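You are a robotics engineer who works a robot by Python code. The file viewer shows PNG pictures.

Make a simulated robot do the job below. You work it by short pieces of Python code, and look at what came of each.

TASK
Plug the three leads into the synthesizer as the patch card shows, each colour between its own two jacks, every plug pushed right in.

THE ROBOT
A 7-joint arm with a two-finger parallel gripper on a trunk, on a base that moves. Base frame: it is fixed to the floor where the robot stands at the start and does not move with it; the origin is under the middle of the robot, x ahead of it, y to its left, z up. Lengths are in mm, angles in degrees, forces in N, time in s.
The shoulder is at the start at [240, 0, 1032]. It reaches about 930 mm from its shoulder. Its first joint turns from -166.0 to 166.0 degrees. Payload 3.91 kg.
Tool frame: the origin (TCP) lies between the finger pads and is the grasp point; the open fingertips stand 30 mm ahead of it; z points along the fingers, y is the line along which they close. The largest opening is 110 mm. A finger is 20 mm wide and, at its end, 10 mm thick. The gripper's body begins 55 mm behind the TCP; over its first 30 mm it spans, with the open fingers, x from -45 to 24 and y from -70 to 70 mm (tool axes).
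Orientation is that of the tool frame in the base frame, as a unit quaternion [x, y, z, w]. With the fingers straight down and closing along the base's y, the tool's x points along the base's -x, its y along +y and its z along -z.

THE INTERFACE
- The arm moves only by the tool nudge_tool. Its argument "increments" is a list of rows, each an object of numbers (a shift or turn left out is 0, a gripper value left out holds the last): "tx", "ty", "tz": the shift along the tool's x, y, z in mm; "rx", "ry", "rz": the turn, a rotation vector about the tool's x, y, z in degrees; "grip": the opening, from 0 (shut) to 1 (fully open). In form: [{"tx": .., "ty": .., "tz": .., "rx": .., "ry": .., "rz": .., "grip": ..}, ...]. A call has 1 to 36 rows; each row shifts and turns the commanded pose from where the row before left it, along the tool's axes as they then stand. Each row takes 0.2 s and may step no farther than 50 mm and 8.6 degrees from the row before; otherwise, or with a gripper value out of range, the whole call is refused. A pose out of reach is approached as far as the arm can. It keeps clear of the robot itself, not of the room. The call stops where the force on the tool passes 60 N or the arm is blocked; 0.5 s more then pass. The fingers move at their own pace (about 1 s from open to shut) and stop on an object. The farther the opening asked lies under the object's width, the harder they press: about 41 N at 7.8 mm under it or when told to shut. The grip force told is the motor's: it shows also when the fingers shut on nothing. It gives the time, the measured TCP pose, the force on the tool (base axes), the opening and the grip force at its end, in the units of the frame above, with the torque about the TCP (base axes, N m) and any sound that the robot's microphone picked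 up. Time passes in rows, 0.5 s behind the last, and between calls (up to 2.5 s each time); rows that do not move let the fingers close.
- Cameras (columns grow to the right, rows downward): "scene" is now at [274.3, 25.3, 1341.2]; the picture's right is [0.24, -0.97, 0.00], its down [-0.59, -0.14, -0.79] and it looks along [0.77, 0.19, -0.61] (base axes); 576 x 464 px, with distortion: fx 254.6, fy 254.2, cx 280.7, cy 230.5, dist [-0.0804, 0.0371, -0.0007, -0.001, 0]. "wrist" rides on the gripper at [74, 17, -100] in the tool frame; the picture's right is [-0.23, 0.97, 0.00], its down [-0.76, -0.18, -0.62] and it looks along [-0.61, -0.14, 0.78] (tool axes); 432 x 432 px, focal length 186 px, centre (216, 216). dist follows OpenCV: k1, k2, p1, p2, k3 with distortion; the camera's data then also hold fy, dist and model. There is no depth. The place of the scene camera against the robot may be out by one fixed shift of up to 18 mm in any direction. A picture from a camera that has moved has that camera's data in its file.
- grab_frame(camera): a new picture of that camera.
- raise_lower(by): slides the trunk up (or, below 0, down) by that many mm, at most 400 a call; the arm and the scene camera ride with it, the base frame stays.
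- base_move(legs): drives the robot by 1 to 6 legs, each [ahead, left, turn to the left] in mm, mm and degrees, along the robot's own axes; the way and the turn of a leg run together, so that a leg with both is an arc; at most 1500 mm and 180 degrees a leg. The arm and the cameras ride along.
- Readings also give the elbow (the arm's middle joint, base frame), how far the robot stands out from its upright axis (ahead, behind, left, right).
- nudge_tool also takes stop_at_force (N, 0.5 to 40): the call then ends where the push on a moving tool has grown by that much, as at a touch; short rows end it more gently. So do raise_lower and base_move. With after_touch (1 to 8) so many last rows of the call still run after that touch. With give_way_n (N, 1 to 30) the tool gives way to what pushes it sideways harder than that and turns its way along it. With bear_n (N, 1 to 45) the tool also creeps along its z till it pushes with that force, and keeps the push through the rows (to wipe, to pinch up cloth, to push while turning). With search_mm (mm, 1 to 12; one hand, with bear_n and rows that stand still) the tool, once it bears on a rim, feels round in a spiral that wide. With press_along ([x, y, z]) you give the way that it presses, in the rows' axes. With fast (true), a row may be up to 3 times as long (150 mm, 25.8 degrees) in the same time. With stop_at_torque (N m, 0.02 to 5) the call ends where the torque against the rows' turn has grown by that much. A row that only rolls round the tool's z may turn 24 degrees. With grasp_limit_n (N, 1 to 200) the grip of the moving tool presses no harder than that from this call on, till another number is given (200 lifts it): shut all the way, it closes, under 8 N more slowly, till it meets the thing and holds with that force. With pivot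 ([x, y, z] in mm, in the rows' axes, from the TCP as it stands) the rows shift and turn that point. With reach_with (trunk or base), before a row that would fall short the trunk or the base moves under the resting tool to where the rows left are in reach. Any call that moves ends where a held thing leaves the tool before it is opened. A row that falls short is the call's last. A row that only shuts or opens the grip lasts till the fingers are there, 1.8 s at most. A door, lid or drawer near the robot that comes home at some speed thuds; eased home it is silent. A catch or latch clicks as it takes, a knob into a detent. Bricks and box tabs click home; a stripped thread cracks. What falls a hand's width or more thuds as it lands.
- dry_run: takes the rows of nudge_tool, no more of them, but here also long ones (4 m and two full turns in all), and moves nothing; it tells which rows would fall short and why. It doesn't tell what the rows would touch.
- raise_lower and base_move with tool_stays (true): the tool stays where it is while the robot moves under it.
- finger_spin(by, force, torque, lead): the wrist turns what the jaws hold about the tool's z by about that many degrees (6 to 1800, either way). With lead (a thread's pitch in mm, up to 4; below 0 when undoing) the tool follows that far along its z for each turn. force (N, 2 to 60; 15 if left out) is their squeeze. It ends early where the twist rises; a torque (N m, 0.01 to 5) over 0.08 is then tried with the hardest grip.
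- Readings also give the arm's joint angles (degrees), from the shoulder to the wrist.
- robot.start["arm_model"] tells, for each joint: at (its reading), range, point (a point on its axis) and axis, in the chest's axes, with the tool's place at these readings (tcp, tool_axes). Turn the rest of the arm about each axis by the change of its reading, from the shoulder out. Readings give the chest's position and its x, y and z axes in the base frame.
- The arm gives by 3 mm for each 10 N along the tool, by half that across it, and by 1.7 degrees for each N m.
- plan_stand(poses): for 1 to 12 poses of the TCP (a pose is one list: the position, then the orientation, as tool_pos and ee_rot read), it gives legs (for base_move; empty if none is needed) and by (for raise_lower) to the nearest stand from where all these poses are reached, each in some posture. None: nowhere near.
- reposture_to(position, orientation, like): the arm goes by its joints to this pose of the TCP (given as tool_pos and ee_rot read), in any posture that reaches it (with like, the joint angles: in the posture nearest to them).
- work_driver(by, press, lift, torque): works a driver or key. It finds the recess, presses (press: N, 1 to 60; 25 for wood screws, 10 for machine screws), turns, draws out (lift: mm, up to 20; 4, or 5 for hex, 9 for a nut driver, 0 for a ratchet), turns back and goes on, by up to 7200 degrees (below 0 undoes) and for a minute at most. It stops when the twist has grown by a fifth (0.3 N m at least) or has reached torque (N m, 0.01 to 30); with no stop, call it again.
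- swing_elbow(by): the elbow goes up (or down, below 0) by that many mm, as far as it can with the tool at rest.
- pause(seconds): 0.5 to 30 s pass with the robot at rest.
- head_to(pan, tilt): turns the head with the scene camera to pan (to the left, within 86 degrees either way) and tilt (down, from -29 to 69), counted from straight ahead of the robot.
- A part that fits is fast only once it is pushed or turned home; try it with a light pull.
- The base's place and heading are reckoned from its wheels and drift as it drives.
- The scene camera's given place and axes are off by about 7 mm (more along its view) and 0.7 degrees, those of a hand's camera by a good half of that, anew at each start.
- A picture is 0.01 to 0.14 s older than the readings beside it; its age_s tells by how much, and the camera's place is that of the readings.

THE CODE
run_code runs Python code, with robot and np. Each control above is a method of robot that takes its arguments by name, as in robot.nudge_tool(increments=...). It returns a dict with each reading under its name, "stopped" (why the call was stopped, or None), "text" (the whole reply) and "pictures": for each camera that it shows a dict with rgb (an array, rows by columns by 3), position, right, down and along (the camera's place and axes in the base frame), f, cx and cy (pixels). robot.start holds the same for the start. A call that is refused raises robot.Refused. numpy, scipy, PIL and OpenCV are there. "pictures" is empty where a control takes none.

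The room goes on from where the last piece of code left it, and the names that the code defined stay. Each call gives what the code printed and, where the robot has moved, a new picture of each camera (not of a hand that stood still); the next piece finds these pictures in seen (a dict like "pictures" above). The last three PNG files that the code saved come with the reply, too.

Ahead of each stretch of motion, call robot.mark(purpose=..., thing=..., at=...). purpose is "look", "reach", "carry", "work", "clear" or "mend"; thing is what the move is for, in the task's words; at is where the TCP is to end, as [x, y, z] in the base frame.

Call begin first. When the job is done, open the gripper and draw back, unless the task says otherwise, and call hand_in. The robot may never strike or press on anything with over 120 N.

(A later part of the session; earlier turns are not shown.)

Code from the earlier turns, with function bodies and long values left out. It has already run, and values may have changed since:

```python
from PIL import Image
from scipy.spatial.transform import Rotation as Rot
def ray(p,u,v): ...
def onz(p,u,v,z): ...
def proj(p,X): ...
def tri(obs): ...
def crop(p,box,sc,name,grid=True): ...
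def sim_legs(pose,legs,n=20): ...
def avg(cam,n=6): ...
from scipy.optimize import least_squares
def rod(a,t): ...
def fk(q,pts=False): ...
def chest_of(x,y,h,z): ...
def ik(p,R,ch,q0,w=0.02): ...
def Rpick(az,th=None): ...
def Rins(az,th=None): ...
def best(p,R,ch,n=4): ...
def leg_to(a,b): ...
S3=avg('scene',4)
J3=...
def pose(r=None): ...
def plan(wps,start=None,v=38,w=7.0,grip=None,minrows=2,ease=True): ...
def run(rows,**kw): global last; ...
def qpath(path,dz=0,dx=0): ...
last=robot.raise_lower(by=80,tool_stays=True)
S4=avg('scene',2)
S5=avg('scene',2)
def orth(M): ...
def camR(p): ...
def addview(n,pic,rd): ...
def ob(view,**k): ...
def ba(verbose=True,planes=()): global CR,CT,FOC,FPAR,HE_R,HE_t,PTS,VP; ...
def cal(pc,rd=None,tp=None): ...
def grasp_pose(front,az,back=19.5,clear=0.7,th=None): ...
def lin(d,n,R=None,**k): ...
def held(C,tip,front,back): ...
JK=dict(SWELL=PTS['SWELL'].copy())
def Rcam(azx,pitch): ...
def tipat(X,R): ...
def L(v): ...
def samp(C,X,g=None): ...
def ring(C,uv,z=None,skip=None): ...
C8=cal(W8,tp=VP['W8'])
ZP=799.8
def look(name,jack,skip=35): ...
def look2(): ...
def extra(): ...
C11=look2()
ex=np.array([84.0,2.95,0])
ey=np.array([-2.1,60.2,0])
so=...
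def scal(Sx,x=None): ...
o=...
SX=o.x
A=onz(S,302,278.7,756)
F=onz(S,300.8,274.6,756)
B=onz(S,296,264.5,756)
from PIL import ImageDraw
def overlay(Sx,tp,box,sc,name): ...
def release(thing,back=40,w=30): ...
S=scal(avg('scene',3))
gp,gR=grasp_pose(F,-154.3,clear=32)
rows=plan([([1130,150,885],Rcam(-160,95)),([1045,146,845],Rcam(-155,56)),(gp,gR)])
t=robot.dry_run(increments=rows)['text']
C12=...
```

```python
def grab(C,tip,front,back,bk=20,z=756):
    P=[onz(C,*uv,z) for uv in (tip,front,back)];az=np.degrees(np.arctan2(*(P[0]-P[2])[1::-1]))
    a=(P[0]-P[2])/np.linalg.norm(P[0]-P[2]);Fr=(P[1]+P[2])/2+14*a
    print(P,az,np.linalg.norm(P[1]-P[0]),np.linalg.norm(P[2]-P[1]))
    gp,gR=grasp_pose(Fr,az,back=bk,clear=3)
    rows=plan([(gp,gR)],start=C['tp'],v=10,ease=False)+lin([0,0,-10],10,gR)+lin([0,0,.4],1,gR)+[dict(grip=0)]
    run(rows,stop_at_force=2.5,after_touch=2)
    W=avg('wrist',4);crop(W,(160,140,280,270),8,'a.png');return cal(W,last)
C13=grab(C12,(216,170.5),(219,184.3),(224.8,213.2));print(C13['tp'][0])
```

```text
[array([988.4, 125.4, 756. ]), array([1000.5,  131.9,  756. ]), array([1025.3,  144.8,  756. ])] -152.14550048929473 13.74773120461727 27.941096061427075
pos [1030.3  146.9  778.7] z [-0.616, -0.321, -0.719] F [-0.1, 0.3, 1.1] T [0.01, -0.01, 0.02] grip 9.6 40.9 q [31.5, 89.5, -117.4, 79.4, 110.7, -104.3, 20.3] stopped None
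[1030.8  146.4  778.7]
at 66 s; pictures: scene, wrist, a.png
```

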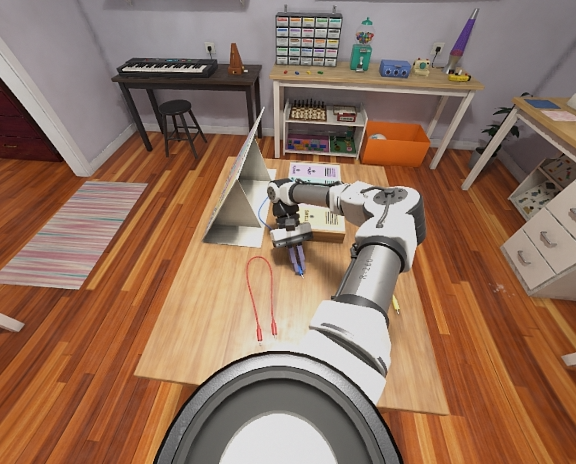

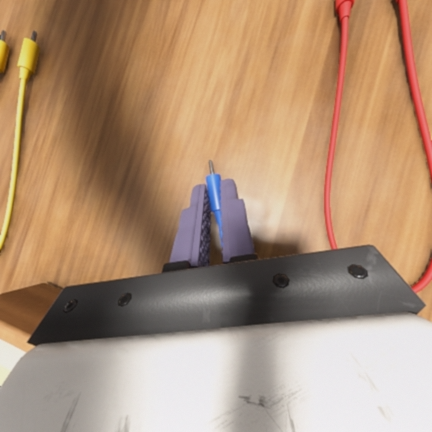

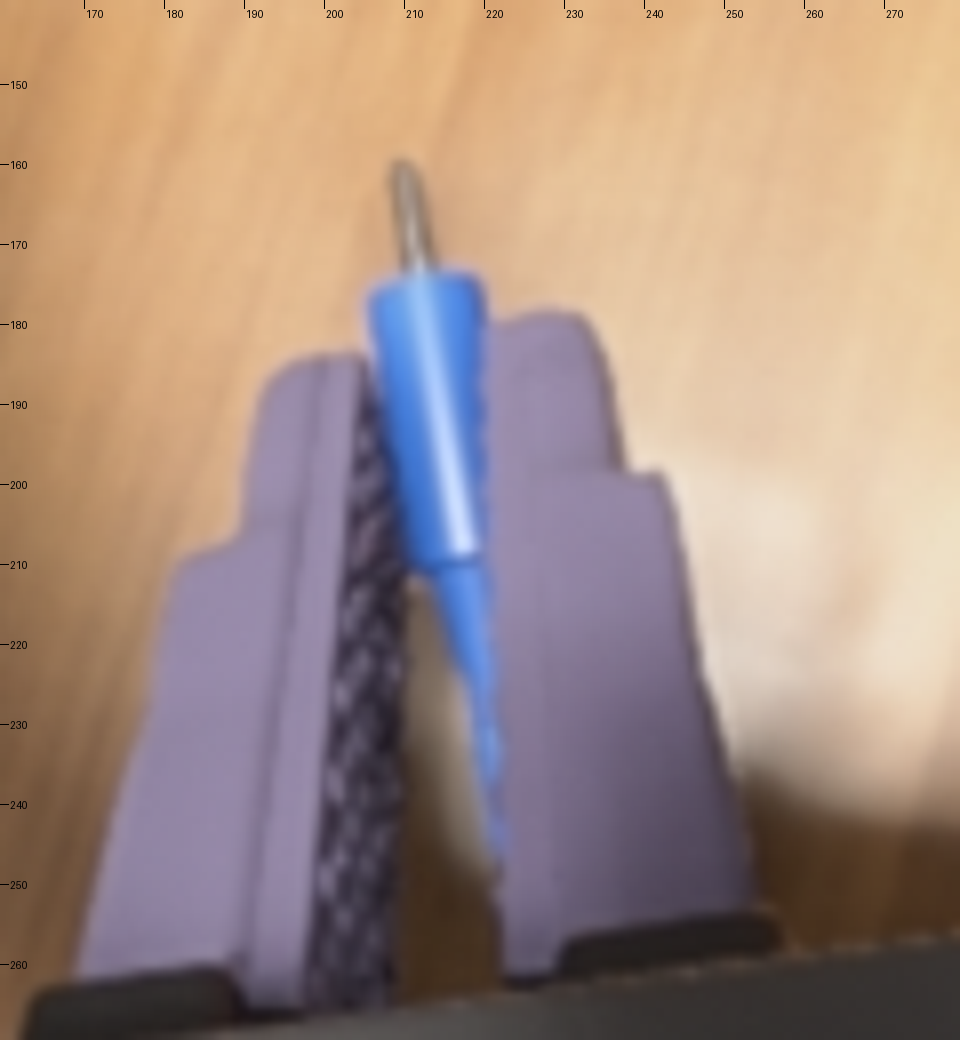

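```python
def held(C,tip,front,back):
    p,R=C['tp'];z=(p+R@[-9.7,0,29.7])[2]+5.7
    P=[R.T@(onz(C,*uv,z)-p) for uv in (tip,front,back)]
    a=P[0]-P[2];a/=np.linalg.norm(a);print('held',round(z,1),P,np.round(a,3).tolist());return P[0],a
TIP,AXP=held(C13,(209.7,159.2),(212.4,174.8),(217.8,210))
Rg=Rins(20)
wps=[tipat([1003,127,800],Rcam(-153,56)),tipat([1085,122,845],Rcam(-156,95)),tipat(JK['SWELL']+[-12,0,27],Rcam(-160,129)),tipat(JK['SWELL']+[0,0,9],Rg)]
rows=plan(wps);qpath(plan.path);print([np.round(p+R@TIP).tolist() for p,R in plan.path])
t=robot.dry_run(increments=rows)['text'];print(t)
if t.startswith('every row'):
    robot.mark(purpose="carry",thing="the blue lead's second plug to the SWELL jack",at=L(tipat(JK['SWELL'],Rg)[0]))
    run(rows)
    C,c,tip=look('C14','SWELL')
```

```text
held 756.3 [array([19. , -0.1, 49.6]), array([ 9.6,  0. , 40.5]), array([-10.9,  -0.2,  20.6])] [0.719, 0.003, 0.695]
0 [  32.8   93.9 -117.8   83.3  113.  -100.8   20.9] 0.0 [ 920.3  -19.1 1114.3]
3 [  43.9  101.9 -108.    96.1  108.7  -89.2   24.3] 0.0 [ 882.3  -73.5 1169.4]
6 [ 55.  100.  -98.7 104.6  97.  -78.3  27. ] 0.0 [ 838.8 -125.4 1163.1]
9 [ 62.2  93.4 -96.  109.2  79.9 -64.3  30.9] 0.0 [ 806.4 -157.8 1123.5]
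12 [ 68.3  82.1 -97.6 111.6  55.8 -49.3  36.9] 0.0 [ 772.8 -175.6 1051.6]
13 [ 69.6  78.7 -98.6 111.7  50.2 -46.6  37.6] 0.0 [ 764.1 -176.1 1030.3]
[[993.0, 125.0, 774.0], [1004.0, 127.0, 801.0], [1016.0, 128.0, 814.0], [1029.0, 127.0, 826.0], [1044.0, 126.0, 836.0], [1059.0, 124.0, 842.0], [1075.0, 122.0, 845.0], [1093.0, 122.0, 844.0], [1114.0, 121.0, 842.0], [1136.0, 120.0, 838.0], [1158.0, 119.0, 834.0], [1176.0, 118.0, 829.0], [1190.0, 118.0, 820.0], [1196.0, 118.0, 809.0]]
every row is in reach
pos [1174.9  110.8  857.8] z [0.681, 0.244, -0.69] F [-0.3, -0.3, -0.7] T [-0.04, 0.0, -0.03] grip 9.6 41.1 q [68.4, 84.6, -103.1, 111.6, 49.1, -41.4, 43.8] stopped None
jack [1196.5  118.7  799.8] [208.6 147.4] 7.21 known [1195.9  118.1  799.8] tip [1197.   118.2  809.5] d [-0.5  0.5 -9.7] d(known) [-1.1 -0.1 -9.7] axis [0.008, 0.001, -1.0] tip px [[209.7 159.2]]
at 69 s; pictures: scene, wrist, a.png
```

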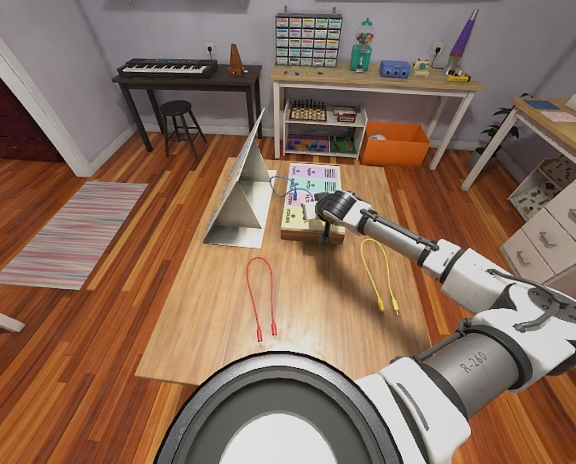

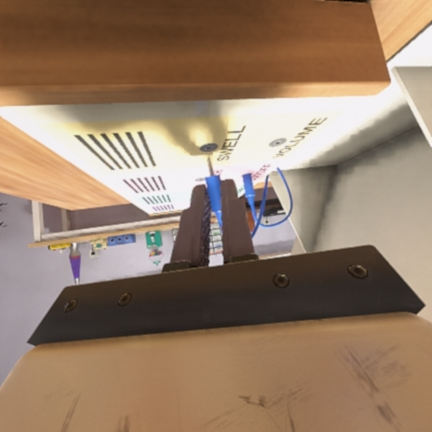

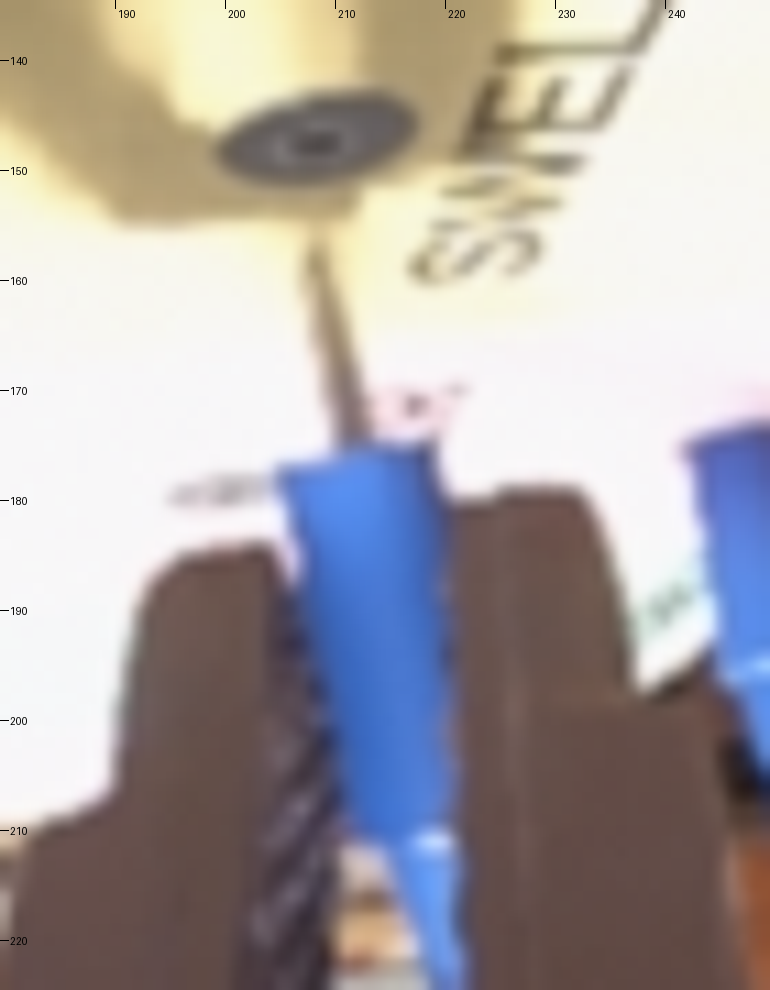

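```python
W14=avg('wrist',10);C14=cal(W14,last);S14=scal(avg('scene',8))
crop(S14,(262,165,342,235),13,'b.png')
a=crop(C13,(195,148,235,232),13,'t.png');b=crop(C14,(195,148,235,232),13,'t.png')
im=Image.new('RGB',(a.width*2,a.height));im.paste(a,(0,0));im.paste(b,(a.width,0));im.save('a.png')
crop(C14,(170,130,310,275),7,'c.png')
import os;os.remove('t.png')
p,R=C14['tp'];print(proj(S14,[p+R@(TIP-k*AXP) for k in (0,14,42,53)]))
```

```text
[[311.3 214.8]
 [311.7 211.7]
 [312.6 205.3]
 [312.9 202.7]]
at 69 s; pictures: b.png, a.png, c.png
```

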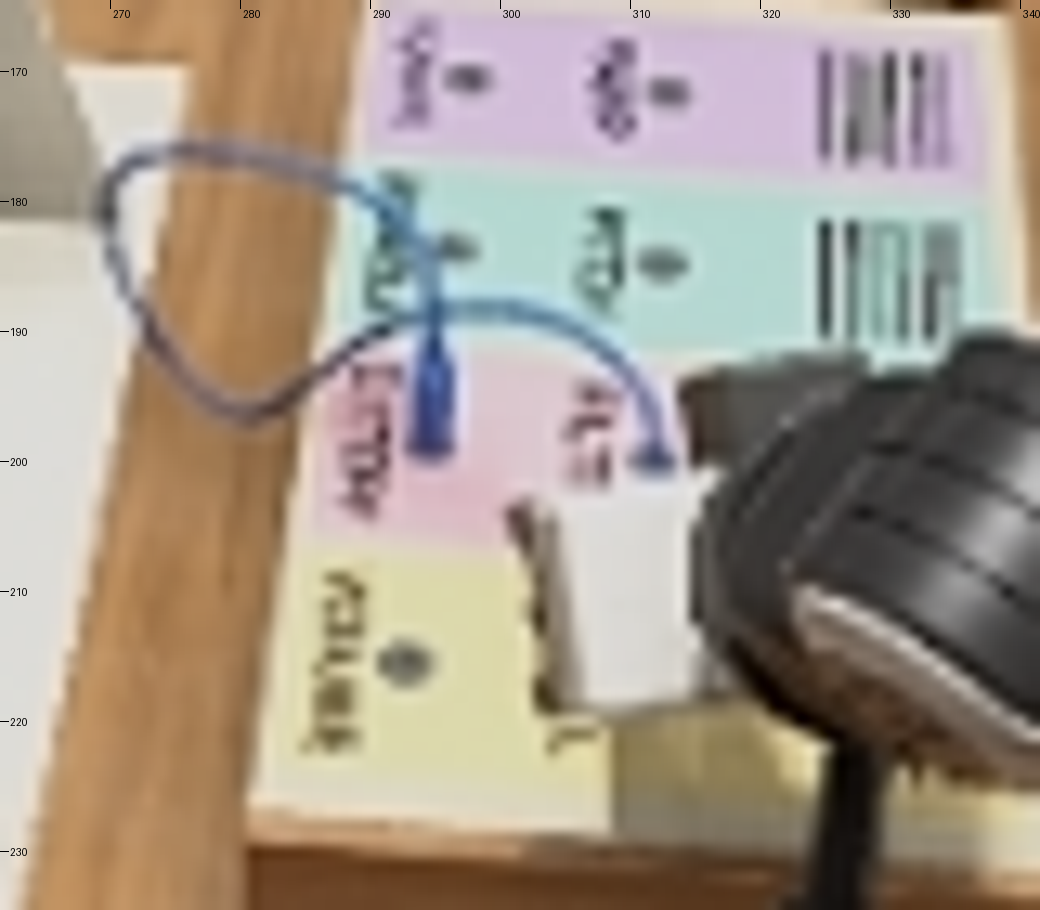

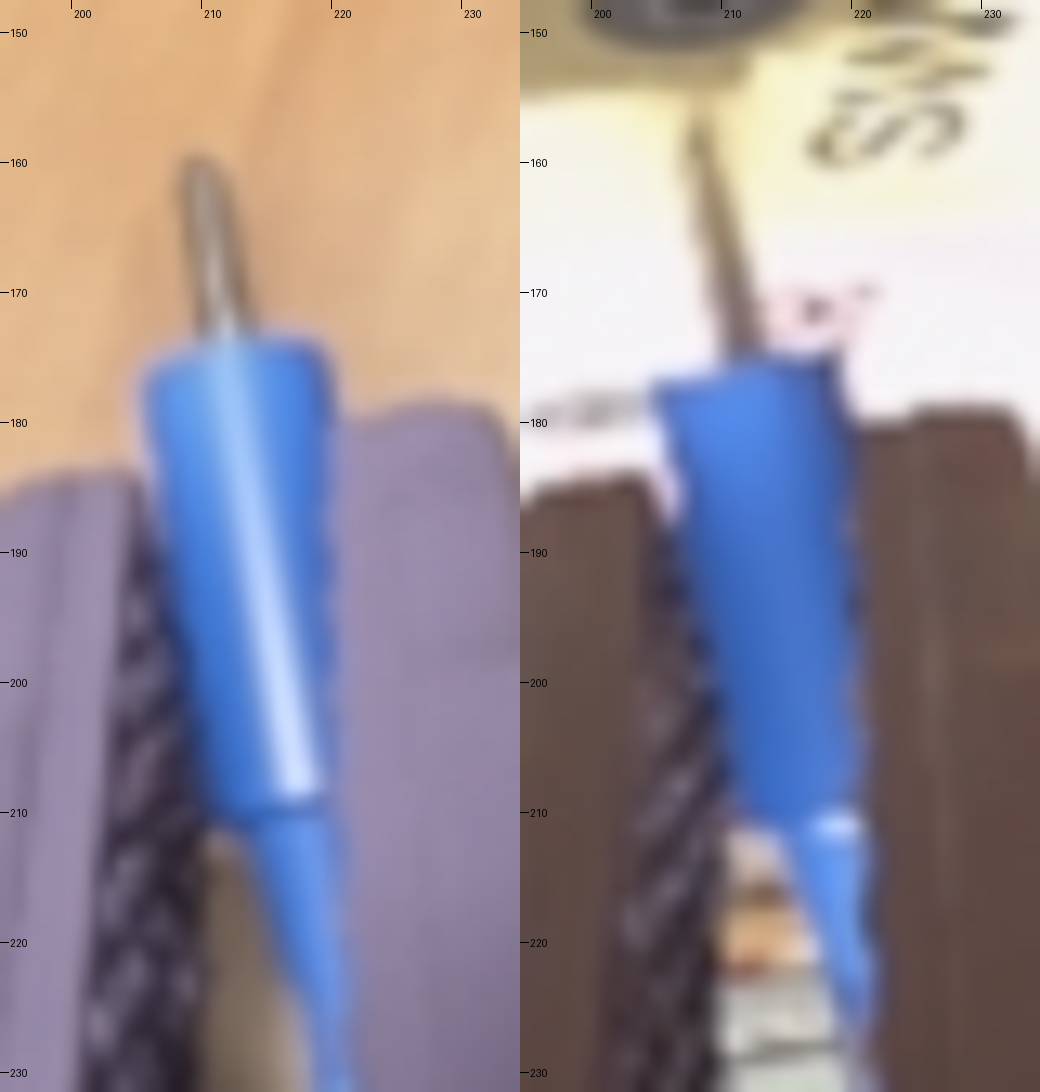

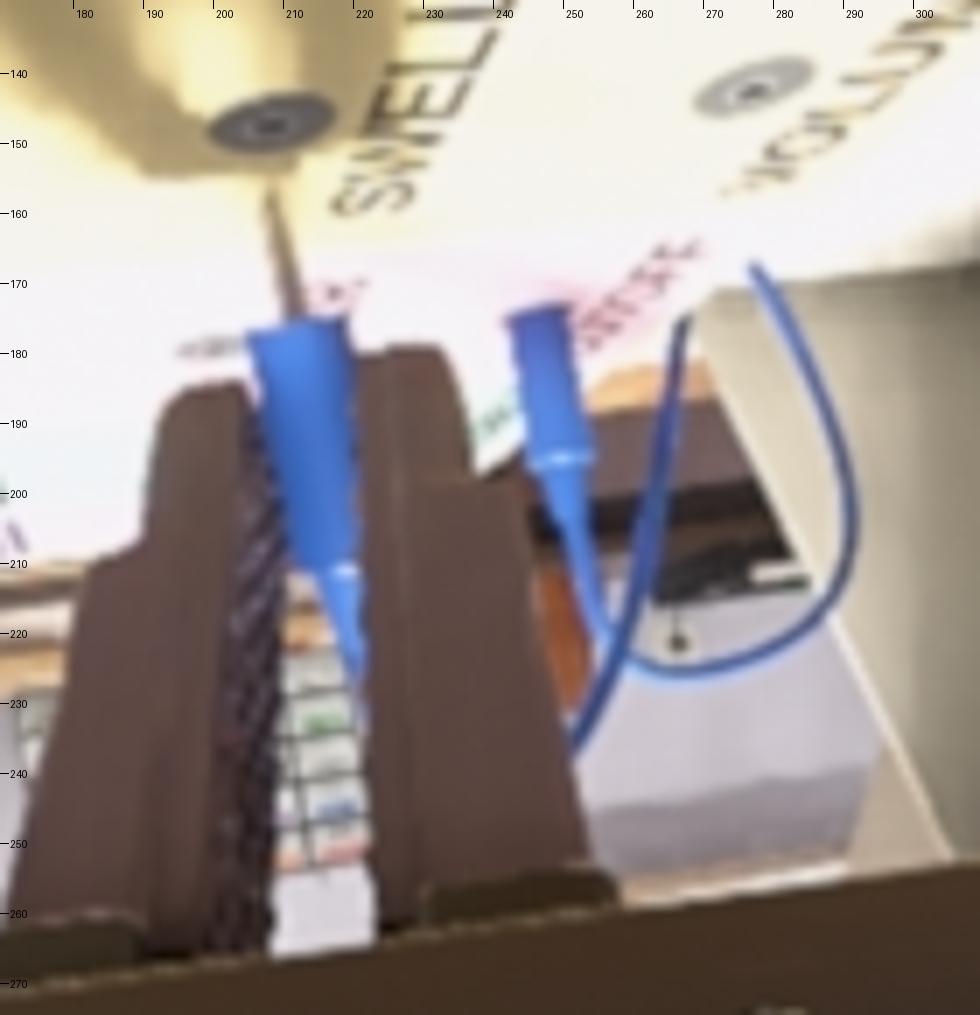

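```python
CTool=dict(position=HE_t,right=HE_R[:,0],down=HE_R[:,1],along=HE_R[:,2],f=FOC,cx=215.5,cy=215.5)
p,R=C14['tp']
for piv in (29,34,39):
  for ang in (0,10,15,20,25):
    Pv=TIP-piv*AXP;a=rod([0,1,0],np.radians(ang))@AXP;T=Pv+piv*a;n=np.cross([0,1,0],a)
    print(piv,ang,'tip',proj(CTool,T)[0],'front c',proj(CTool,T-14.5*a)[0],'near',proj(CTool,T-14.5*a+6*n)[0,1].round(1),'back c',proj(CTool,T-42*a)[0],proj(CTool,T-42*a+6*n)[0,1].round(1),'scene',proj(S14,p+R@(T-53*a))[0])
np.set_printoptions(linewidth=200)
for Cx in (C13,C14,C8,C9):
    g=Cx['rgb'].astype(float)@[.3,.59,.11];print('--')
    out=[]
    for v in range(154,175):
        u0=int(round(208.5+(v-156)*.17));row=g[v,u0-4:u0+5];bg=np.linspace(row[0],row[-1],9);w=np.clip(bg-row,0,None)
        out.append((v,round(u0-4+(w*np.arange(9)).sum()/max(w.sum(),1),2),int(w.sum())))
    print(' '.join(f'{a}:{b}/{c}' for a,b,c in out))
g=C14['rgb'].astype(float)@[.3,.59,.11];print(g[171:182,201:223].astype(int))
```

```text
29 0 tip [209.7 159.2] front c [212.5 176.6] near 174.3 back c [217.9 210.5] 209.7 scene [312.9 202.7]
29 10 tip [208.6 157.3] front c [212.  175.9] near 175.0 back c [218.3 210.6] 211.1 scene [312.5 201.8]
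29 15 tip [208.  156.7] front c [211.7 175.8] near 175.6 back c [218.4 210.4] 211.6 scene [312.3 201.5]
29 20 tip [207.6 156.4] front c [211.5 175.8] near 176.3 back c [218.5 210.1] 211.9 scene [312.1 201.2]
29 25 tip [207.1 156.4] front c [211.3 176. ] near 177.2 back c [218.6 209.7] 212.2 scene [311.9 201. ]
34 0 tip [209.7 159.2] front c [212.5 176.6] near 174.3 back c [217.9 210.5] 209.7 scene [312.9 202.7]
34 10 tip [208.4 157. ] front c [211.8 175.7] near 174.7 back c [218.1 210.5] 211.1 scene [312.6 202. ]
34 15 tip [207.7 156.3] front c [211.5 175.5] near 175.3 back c [218.2 210.4] 211.6 scene [312.5 201.7]
34 20 tip [207.2 155.9] front c [211.2 175.6] near 176.0 back c [218.3 210.3] 212.1 scene [312.3 201.5]
34 25 tip [206.6 155.9] front c [210.9 175.8] near 177.0 back c [218.3 210. ] 212.5 scene [312.1 201.3]
39 0 tip [209.7 159.2] front c [212.5 176.6] near 174.3 back c [217.9 210.5] 209.7 scene [312.9 202.7]
39 10 tip [208.2 156.6] front c [211.6 175.5] near 174.5 back c [218.  210.5] 211.0 scene [312.7 202.2]
39 15 tip [207.4 155.8] front c [211.2 175.2] near 175.0 back c [218.  210.5] 211.7 scene [312.6 202. ]
39 20 tip [206.8 155.4] front c [210.8 175.3] near 175.7 back c [218.  210.4] 212.3 scene [312.5 201.8]
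39 25 tip [206.1 155.4] front c [210.5 175.6] near 176.8 back c [218.1 210.3] 212.8 scene [312.4 201.7]
--
154:210.64/2 155:210.42/3 156:209.61/3 157:208.47/1 158:207.0/1 159:209.24/17 160:209.66/98 161:209.92/129 162:210.04/173 163:210.23/181 164:210.57/165 165:210.75/148 166:210.85/134 167:211.02/120 168:211.41/149 169:211.69/141 170:211.75/148 171:211.75/142 172:211.68/119 173:211.73/78 174:211.73/12
--
154:208.6/158 155:208.39/141 156:208.41/131 157:208.63/183 158:208.56/243 159:208.56/270 160:208.67/267 161:208.88/281 162:209.23/272 163:209.43/303 164:209.58/337 165:209.68/358 166:209.93/364 167:210.27/367 168:210.53/381 169:210.63/397 170:210.76/395 171:211.14/431 172:211.34/407 173:211.58/398 174:211.81/453
--
154:209.39/2 155:208.92/1 156:204.17/0 157:208.8/2 158:210.47/1 159:209.25/1 160:209.63/3 161:210.38/42 162:210.62/165 163:210.72/261 164:210.75/250 165:210.72/205 166:210.91/175 167:211.26/150 168:211.67/79 169:211.69/175 170:211.56/173 171:211.69/156 172:212.05/231 173:212.39/225 174:212.66/163
--
154:207.74/80 155:206.14/18 156:204.0/0 157:210.55/73 158:210.3/121 159:205.0/0 160:208.87/15 161:209.53/117 162:210.86/146 163:210.86/203 164:210.75/235 165:210.7/318 166:210.87/387 167:211.29/354 168:211.6/414 169:211.71/411 170:211.78/395 171:211.9/375 172:212.03/369 173:212.18/372 174:212.37/381
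[[244 244 244 243 243 244 244 235 197 149 118 129 175 217 228 207 163 179 214 224 225 235]
 [244 243 243 243 243 244 244 240 215 162 119 126 170 218 229 207 171 192 213 218 232 242]
 [244 243 244 243 243 244 244 244 226 166 118 118 151 201 219 221 220 222 217 221 237 243]
 [243 243 243 244 244 244 244 244 229 168 118 114 138 188 205 217 217 198 187 218 240 244]
 [244 244 244 244 244 244 243 240 222 168 125 121 124 141 147 156 147 128 151 221 243 244]
 [244 244 245 241 231 227 223 212 194 162 136 132 128 121 110 109  99  89 139 222 244 244]
 [234 233 234 220 179 162 161 156 150 142 135 132 131 125 113 105 100  90 132 211 241 244]
 [196 198 199 189 145 121 124 128 131 133 133 132 131 125 115 108 102  91 117 189 236 245]
 [175 187 190 187 152 122 122 127 130 132 133 132 130 125 115 109 103  91  99 157 213 225]
 [187 204 209 214 184 133 120 126 129 131 131 131 129 125 117 110 103  92  86 108 142 144]
 [230 235 237 239 217 148 115 122 126 128 129 128 127 123 116 109 102  93  85  82  87  85]]
at 69 s; pictures: none, as the robot has not moved
```

```python
TIP0,AXP0=TIP.copy(),AXP.copy()
Pv=TIP0-30*AXP0;AXP=rod([0,1,0],np.radians(17))@AXP0;TIP=Pv+30*AXP
Rg=Rins(20,46-17)
robot.mark(purpose="mend",thing="stand the blue plug upright over the SWELL jack",at=L(tipat(JK['SWELL']+[0,0,6],Rg)[0]))
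run(plan([tipat(JK['SWELL']+[0,0.2,6],Rg)],start=C14['tp'],w=5))
C,c,tip=look('C15','SWELL')
def pincol(Cx,v0=154,v1=176):
    g=Cx['rgb'].astype(float)@[.3,.59,.11];out=[]
    for v in range(v0,v1):
        u0=int(round(208.5+(v-156)*.17));row=g[v,u0-4:u0+5];bg=np.linspace(row[0],row[-1],9);w=np.clip(bg-row,0,None)
        out.append((v,round(u0-4+(w*np.arange(9)).sum()/max(w.sum(),1),2),int(w.sum())))
    print(' '.join(f'{a}:{b}/{c}' for a,b,c in out))
def side(Cs,box=(192,142,232,228),sc=12,name='a.png'):
    ims=[crop(Cx,box,sc,name) for Cx in Cs];im=Image.new('RGB',(ims[0].width*len(ims),ims[0].height))
    for i,a in enumerate(ims): im.paste(a,(i*a.width,0))
    im.save(name)
pincol(C15);side([C13,C14,C15])
```

```text
pos [1196.   119.2  854.8] z [0.451, 0.166, -0.877] F [0.3, 0.5, -0.2] T [-0.02, 0.04, -0.01] grip 9.6 41.0 q [56.9, 92.5, -103.3, 99.2, 75.4, -50.9, 31.8] stopped None
jack [1195.5  118.7  799.8] [206.4 150.3] 7.38 known [1195.9  118.1  799.8] tip [1195.4  119.2  805.9] d [ 0.1 -0.5 -6.1] d(known) [ 0.5 -1.1 -6.1] axis [-0.529, -0.188, -0.828] tip px [[207.8 156.5]]
154:210.19/11 155:208.65/64 156:208.02/62 157:206.0/3 158:208.18/4 159:208.99/13 160:212.0/3 161:205.54/0 162:213.0/2 163:213.0/3 164:213.0/2 165:206.0/0 166:206.0/0 167:206.0/0 168:211.0/5 169:211.33/11 170:211.0/8 171:211.01/9 172:211.4/28 173:211.48/82 174:211.78/118 175:211.88/112
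at 71 s; pictures: scene, wrist, a.png
```

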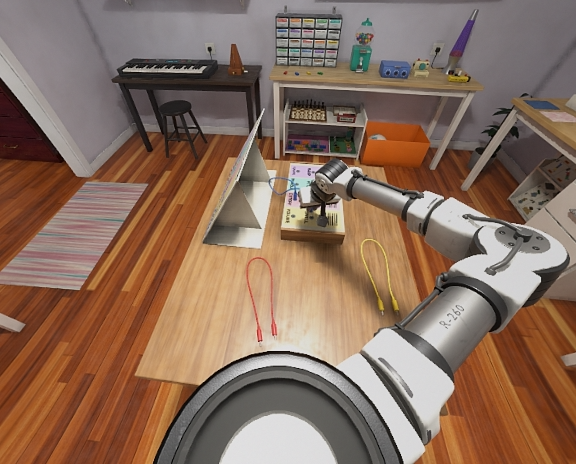

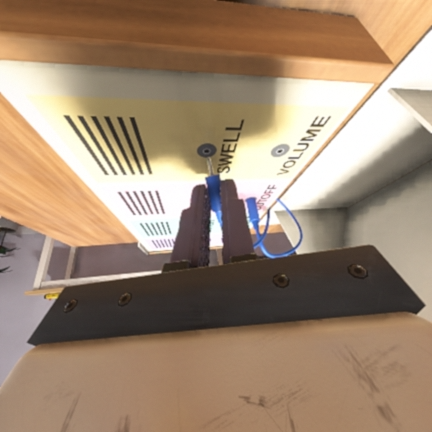

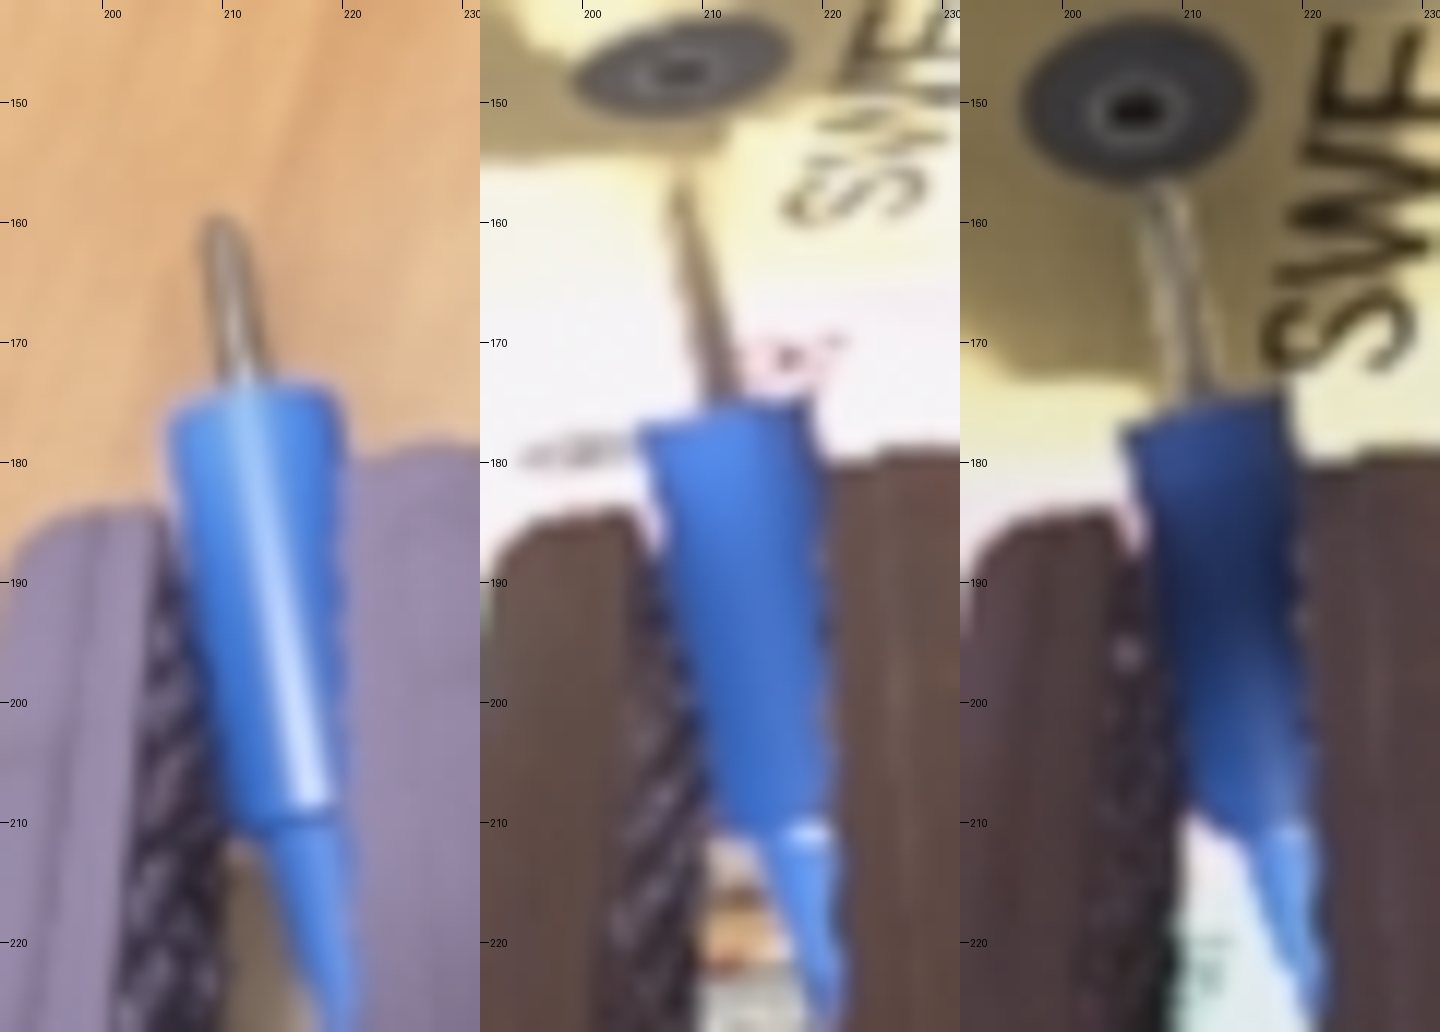

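```python
g=C15['rgb'].astype(float)@[.3,.59,.11];print(g[155:180,202:221].astype(int))
def clearance(tp):
    p,R=tp;P=[[x,y,z] for x in(-24,24) for y in(-55,55) for z in(-55,-95)]+[list(HE_t+HE_R@[a,b,c]) for a in(-18,18) for b in(-18,18) for c in(-30,2)]
    P=p+np.array(P,float)@R.T;return P
AXP=rod([0,1,0],np.radians(17))@AXP0;TIP=Pv+30*AXP
Rg=Rins(20,63);print(np.round(Rg@AXP,3).tolist());print(clearance(tipat(JK['SWELL']+[0,0,-14],Rg)))
rows=plan([tipat(JK['SWELL']+[0,0.3,5],Rg)],start=C15['tp'],w=6);qpath(plan.path);print(robot.dry_run(increments=rows+lin([0,0,-25],2,Rg))['text'])
```

```text
[[ 54  53  54  53  51  51  50  48  50  56  67  85  96 101 102 104 107 103  82]
 [ 70  62  57  54  53  59  67  70  69  78  90  97  99 100 102 103 106 109 107]
 [ 96  87  77  72  72  82  99 107 101  95  97  98  97  99 101 103 105 110 111]
 [103 100  98  96  95  94  98 121 123 103  95  96  96  97 100 104 106 103  95]
 [102 101 101 100 101  98  90 118 142 111  93  96  97  98 101 105 102  79  56]
 [102 101 100  98 104 109 101 116 139 111  94  96  99  99 101 105 101  73  49]
 [103 102 100  98 105 120 114 113 129 114  99  99 100 101 102 105 106  98  88]
 [103 102 100  97 106 127 122 114 123 120 105 101 103 103 104 106 111 113 113]
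 [106 104 102  98 106 129 127 118 121 126 109 102 105 105 105 108 107 107 108]
 [108 106 105 100 104 124 131 123 118 121 109 104 107 106 107 104  82  67  67]
 [109 108 105 102 102 117 136 133 115 111 113 107 107 106 108 104  82  71  73]
 [111 110 107 104 100 114 145 143 115 106 121 113 107 108 111 110 106 103 101]
 [111 111 110 107 101 114 147 147 117 106 128 118 108 109 111 106  88  73  84]
 [114 113 113 109 105 117 148 148 120 110 134 129 114 112 111  87  60  69  96]
 [118 117 116 111 109 118 141 145 124 107 125 129 115 116 112  71  65 111 136]
 [118 118 118 112 110 113 127 143 129 106 120 134 117 116 111  66  66 120 146]
 [119 120 120 114 114 116 127 149 136 107 117 137 122 118 114  71  51  86 107]
 [130 130 126 120 119 122 130 150 137 104 110 133 123 121 121  96  74  92 121]
 [173 170 164 157 151 141 137 148 129  97  98 122 125 125 125 116 110 145 197]
 [217 215 213 211 200 173 152 151 129  97  91 103 112 114 108  99  93 143 214]
 [228 228 227 225 218 195 158 143 124  99  93  87  85  82  77  71  67 130 210]
 [228 229 225 213 199 173 131 108 101  89  83  75  69  65  62  60  62 126 207]
 [228 229 214 165 130 113  93  82  82  78  73  69  66  64  62  60  62 118 199]
 [229 230 210 138  81  76  78  78  77  74  71  69  66  62  61  60  58 101 177]
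 [230 231 215 152  90  75  77  78  76  73  70  68  65  62  61  60  57  79 144]]
[-0.0, 0.003, -1.0]
[[1153.7   44.3  872.9]
 [1120.2   32.2  891.1]
 [1116.1  147.7  872.9]
 [1082.6  135.5  891.1]
 [1133.2   36.9  830.2]
 [1099.7   24.7  848.3]
 [1095.6  140.3  830.2]
 [1062.1  128.1  848.3]
 [1030.8   66.4  776.7]
 [1061.6   72.8  782.7]
 [1025.8   58.   811.3]
 [1056.5   64.4  817.3]
 [1022.4  100.7  783.8]
 [1053.2  107.   789.8]
 [1017.3   92.3  818.4]
 [1048.1   98.6  824.4]]
0 [  58.8   91.1 -103.   101.4   71.2  -49.2   33.7] 0.0 [ 822.9 -144.7 1110. ]
3 [  69.    79.6 -102.   110.6   45.4  -41.2   42.2] 0.0 [ 767.1 -174.3 1039.1]
6 [  77.7   66.  -102.2  114.1   26.3  -33.9   42.4] 0.0 [ 711.2 -171.3  957.9]
every row is in reach
at 71 s; pictures: scene, wrist
```

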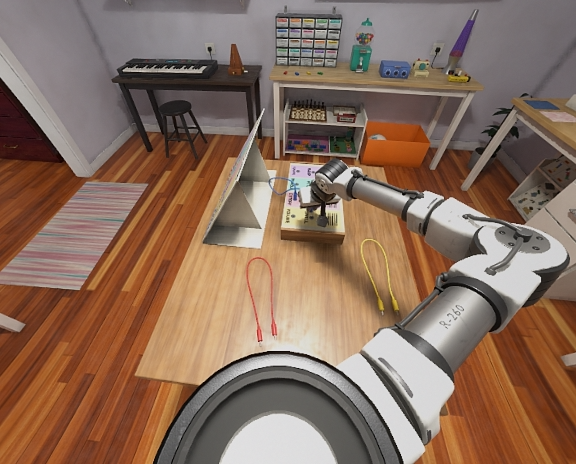

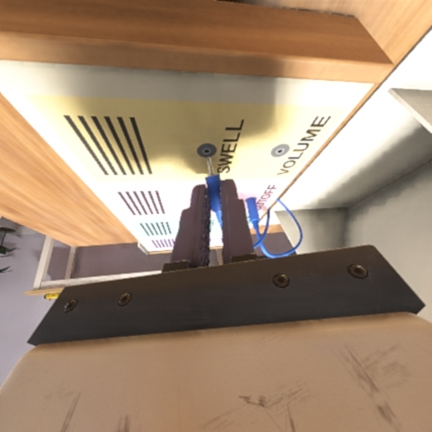

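```python
robot.mark(purpose="mend",thing="stand the blue plug upright over the SWELL jack",at=L(tipat(JK['SWELL']+[0,0,5],Rg)[0]))
run(rows)
C16=cal(avg('wrist',6),last);p,R=C16['tp'];print('tip',p+R@TIP,np.round(R@AXP,3).tolist(),'jack px',proj(C16,JK['SWELL']),'tip px',proj(C16,p+R@TIP))
pincol(C16);side([C14,C16]);S16=scal(avg('scene',6));crop(S16,(280,175,345,235),15,'b.png');print(proj(S16,[p+R@(TIP-k*AXP) for k in (0,14,42,53)]))
```

```text
pos [1170.9  109.5  846.4] z [0.836, 0.308, -0.455] F [-1.1, -0.3, -0.8] T [0.01, 0.01, 0.0] grip 9.6 41.2 q [76.8, 69.6, -104.3, 113.9, 23.8, -31.9, 48.4] stopped None
tip [1195.1  118.5  805.6] [-0.002, 0.006, -1.0] jack px [[205.5 148.9]] tip px [[207.8 156.5]]
154:208.07/2 155:204.99/0 156:208.19/13 157:208.19/49 158:208.24/80 159:208.61/131 160:208.97/154 161:209.3/152 162:209.44/118 163:209.46/82 164:209.52/98 165:209.72/128 166:209.96/166 167:210.36/226 168:210.53/294 169:210.62/341 170:210.86/349 171:210.92/303 172:211.04/340 173:211.1/349 174:211.38/188 175:211.17/109
[[311.1 216.4]
 [311.5 213.3]
 [312.4 206.9]
 [312.8 204.3]]
at 73 s; pictures: scene, wrist, a.png, b.png
```

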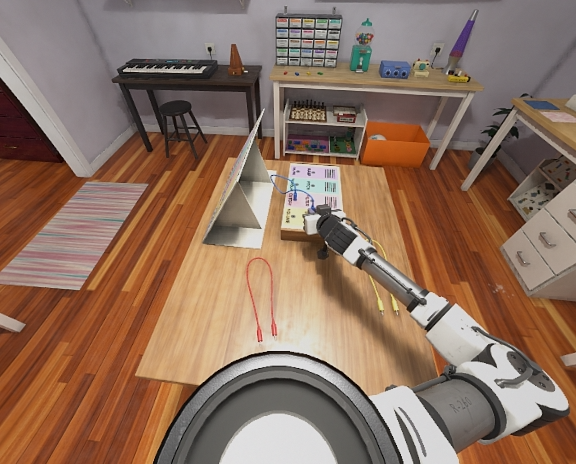

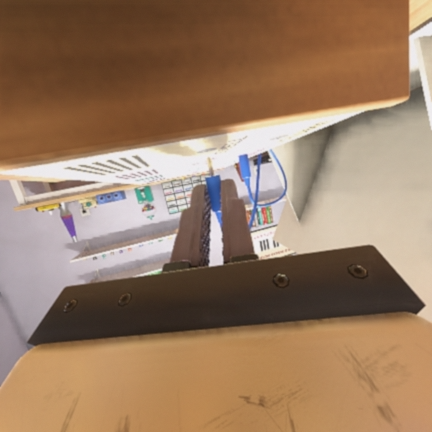

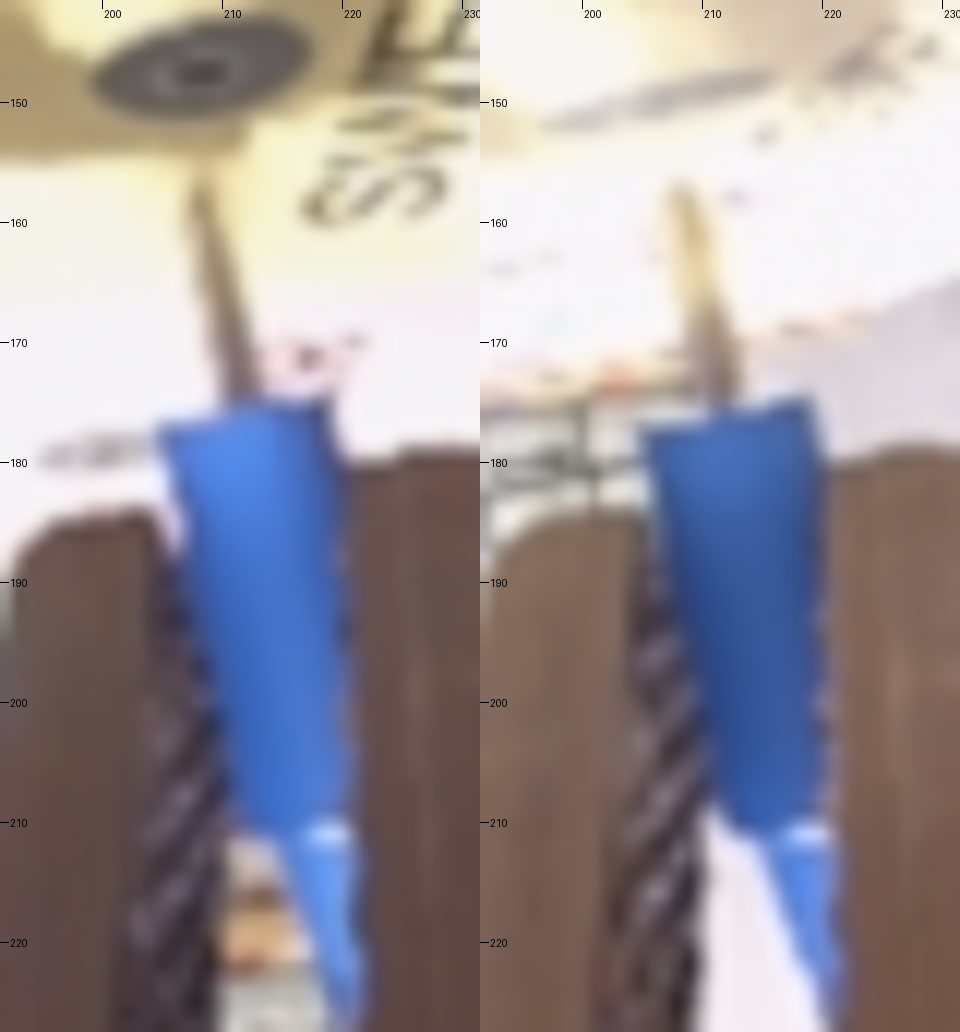

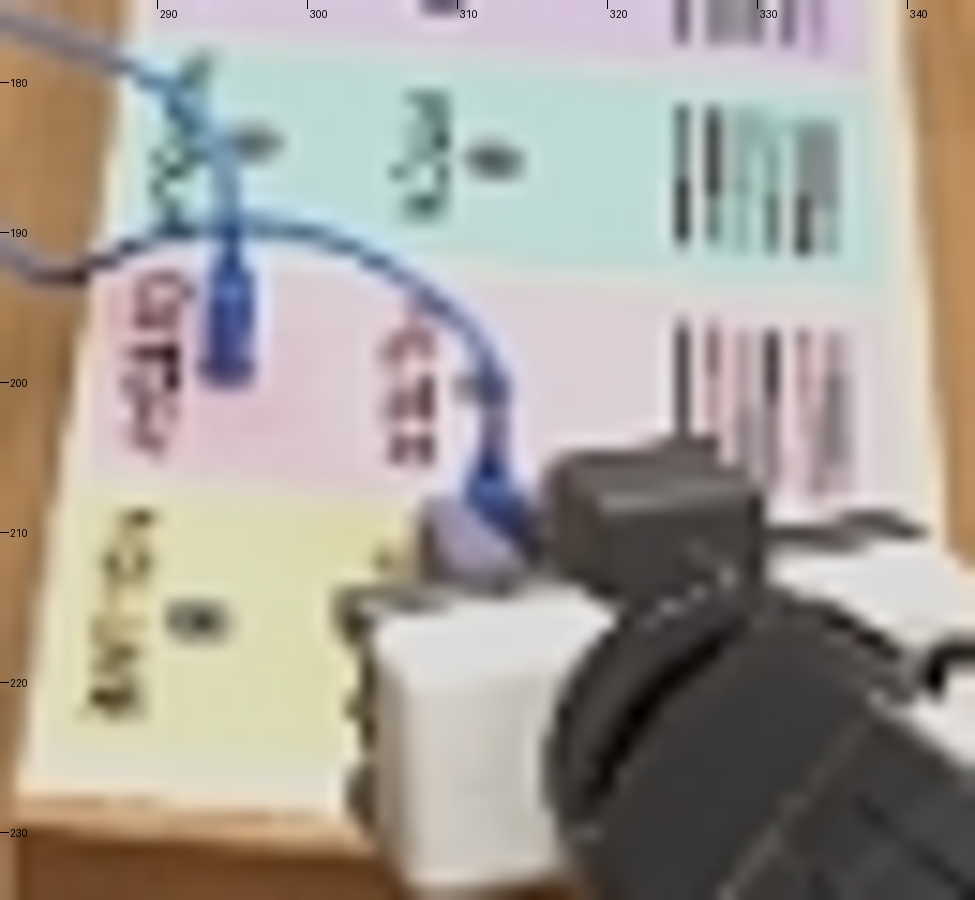

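```python
robot.mark(purpose="work",thing="push the blue plug into the SWELL jack",at=L(p+[.5,-.3,-20]))
run(lin([.5,-.25,-4],2)+lin([0,0,-10],9)+[{},{}],stop_at_force=8);extra()
C17=look2();side([C16,C17])
```

```text
pos [1171.1  109.6  833.1] z [0.839, 0.306, -0.451] F [1.0, 0.0, 5.5] T [0.05, -0.19, -0.02] grip 9.6 40.6 q [77.0, 67.8, -105.1, 112.8, 22.2, -31.1, 47.9] stopped None
['mean force: [1.14, -0.27, 4.69]']
tip [1195.8  118.7  792.6] axis [0.004, 0.007, -1.0]
at 76 s; pictures: scene, wrist, a.png
```

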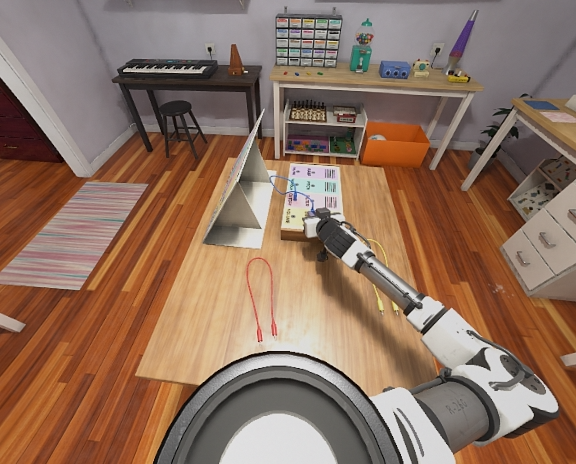

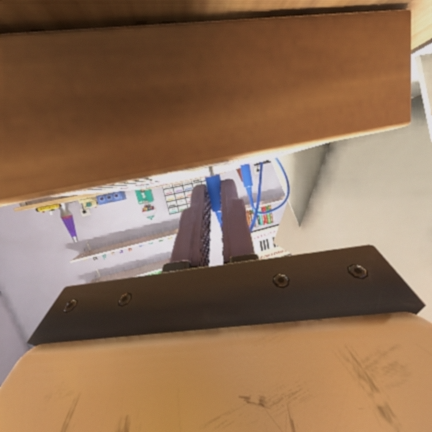

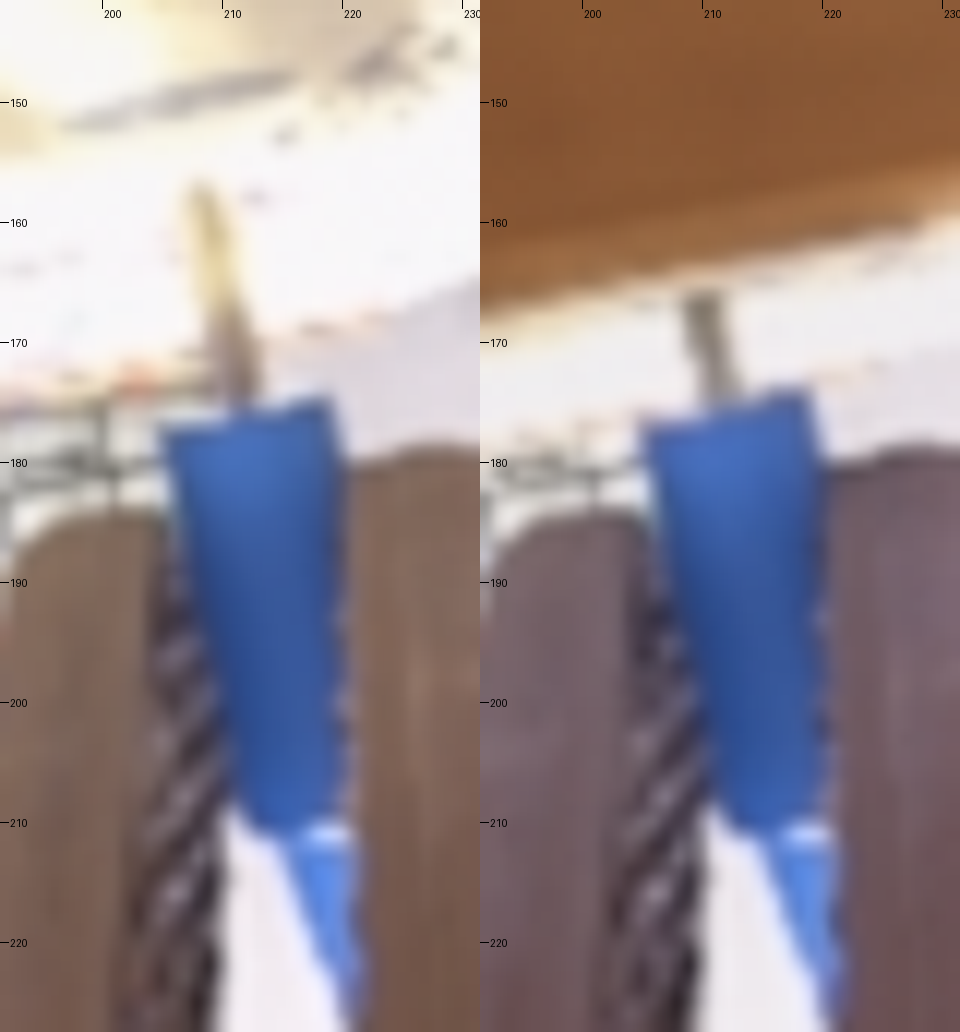

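```python
run(lin([.2,0,-11.5],9)+[{},{}],stop_at_force=30);extra()
C18=look2();side([C17,C18])
```

```text
pos [1170.6  109.1  826.7] z [0.844, 0.311, -0.438] F [-2.0, -0.3, 13.9] T [0.15, -0.36, 0.01] grip 9.6 41.2 q [77.5, 66.3, -105.6, 112.1, 20.8, -30.0, 47.5] stopped None
['mean force: [-2.24, -0.16, 14.17]', 'heard: snap']
tip [1196.2  118.3  787. ] axis [0.017, 0.012, -1.0]
at 78 s; pictures: scene, wrist, a.png
```

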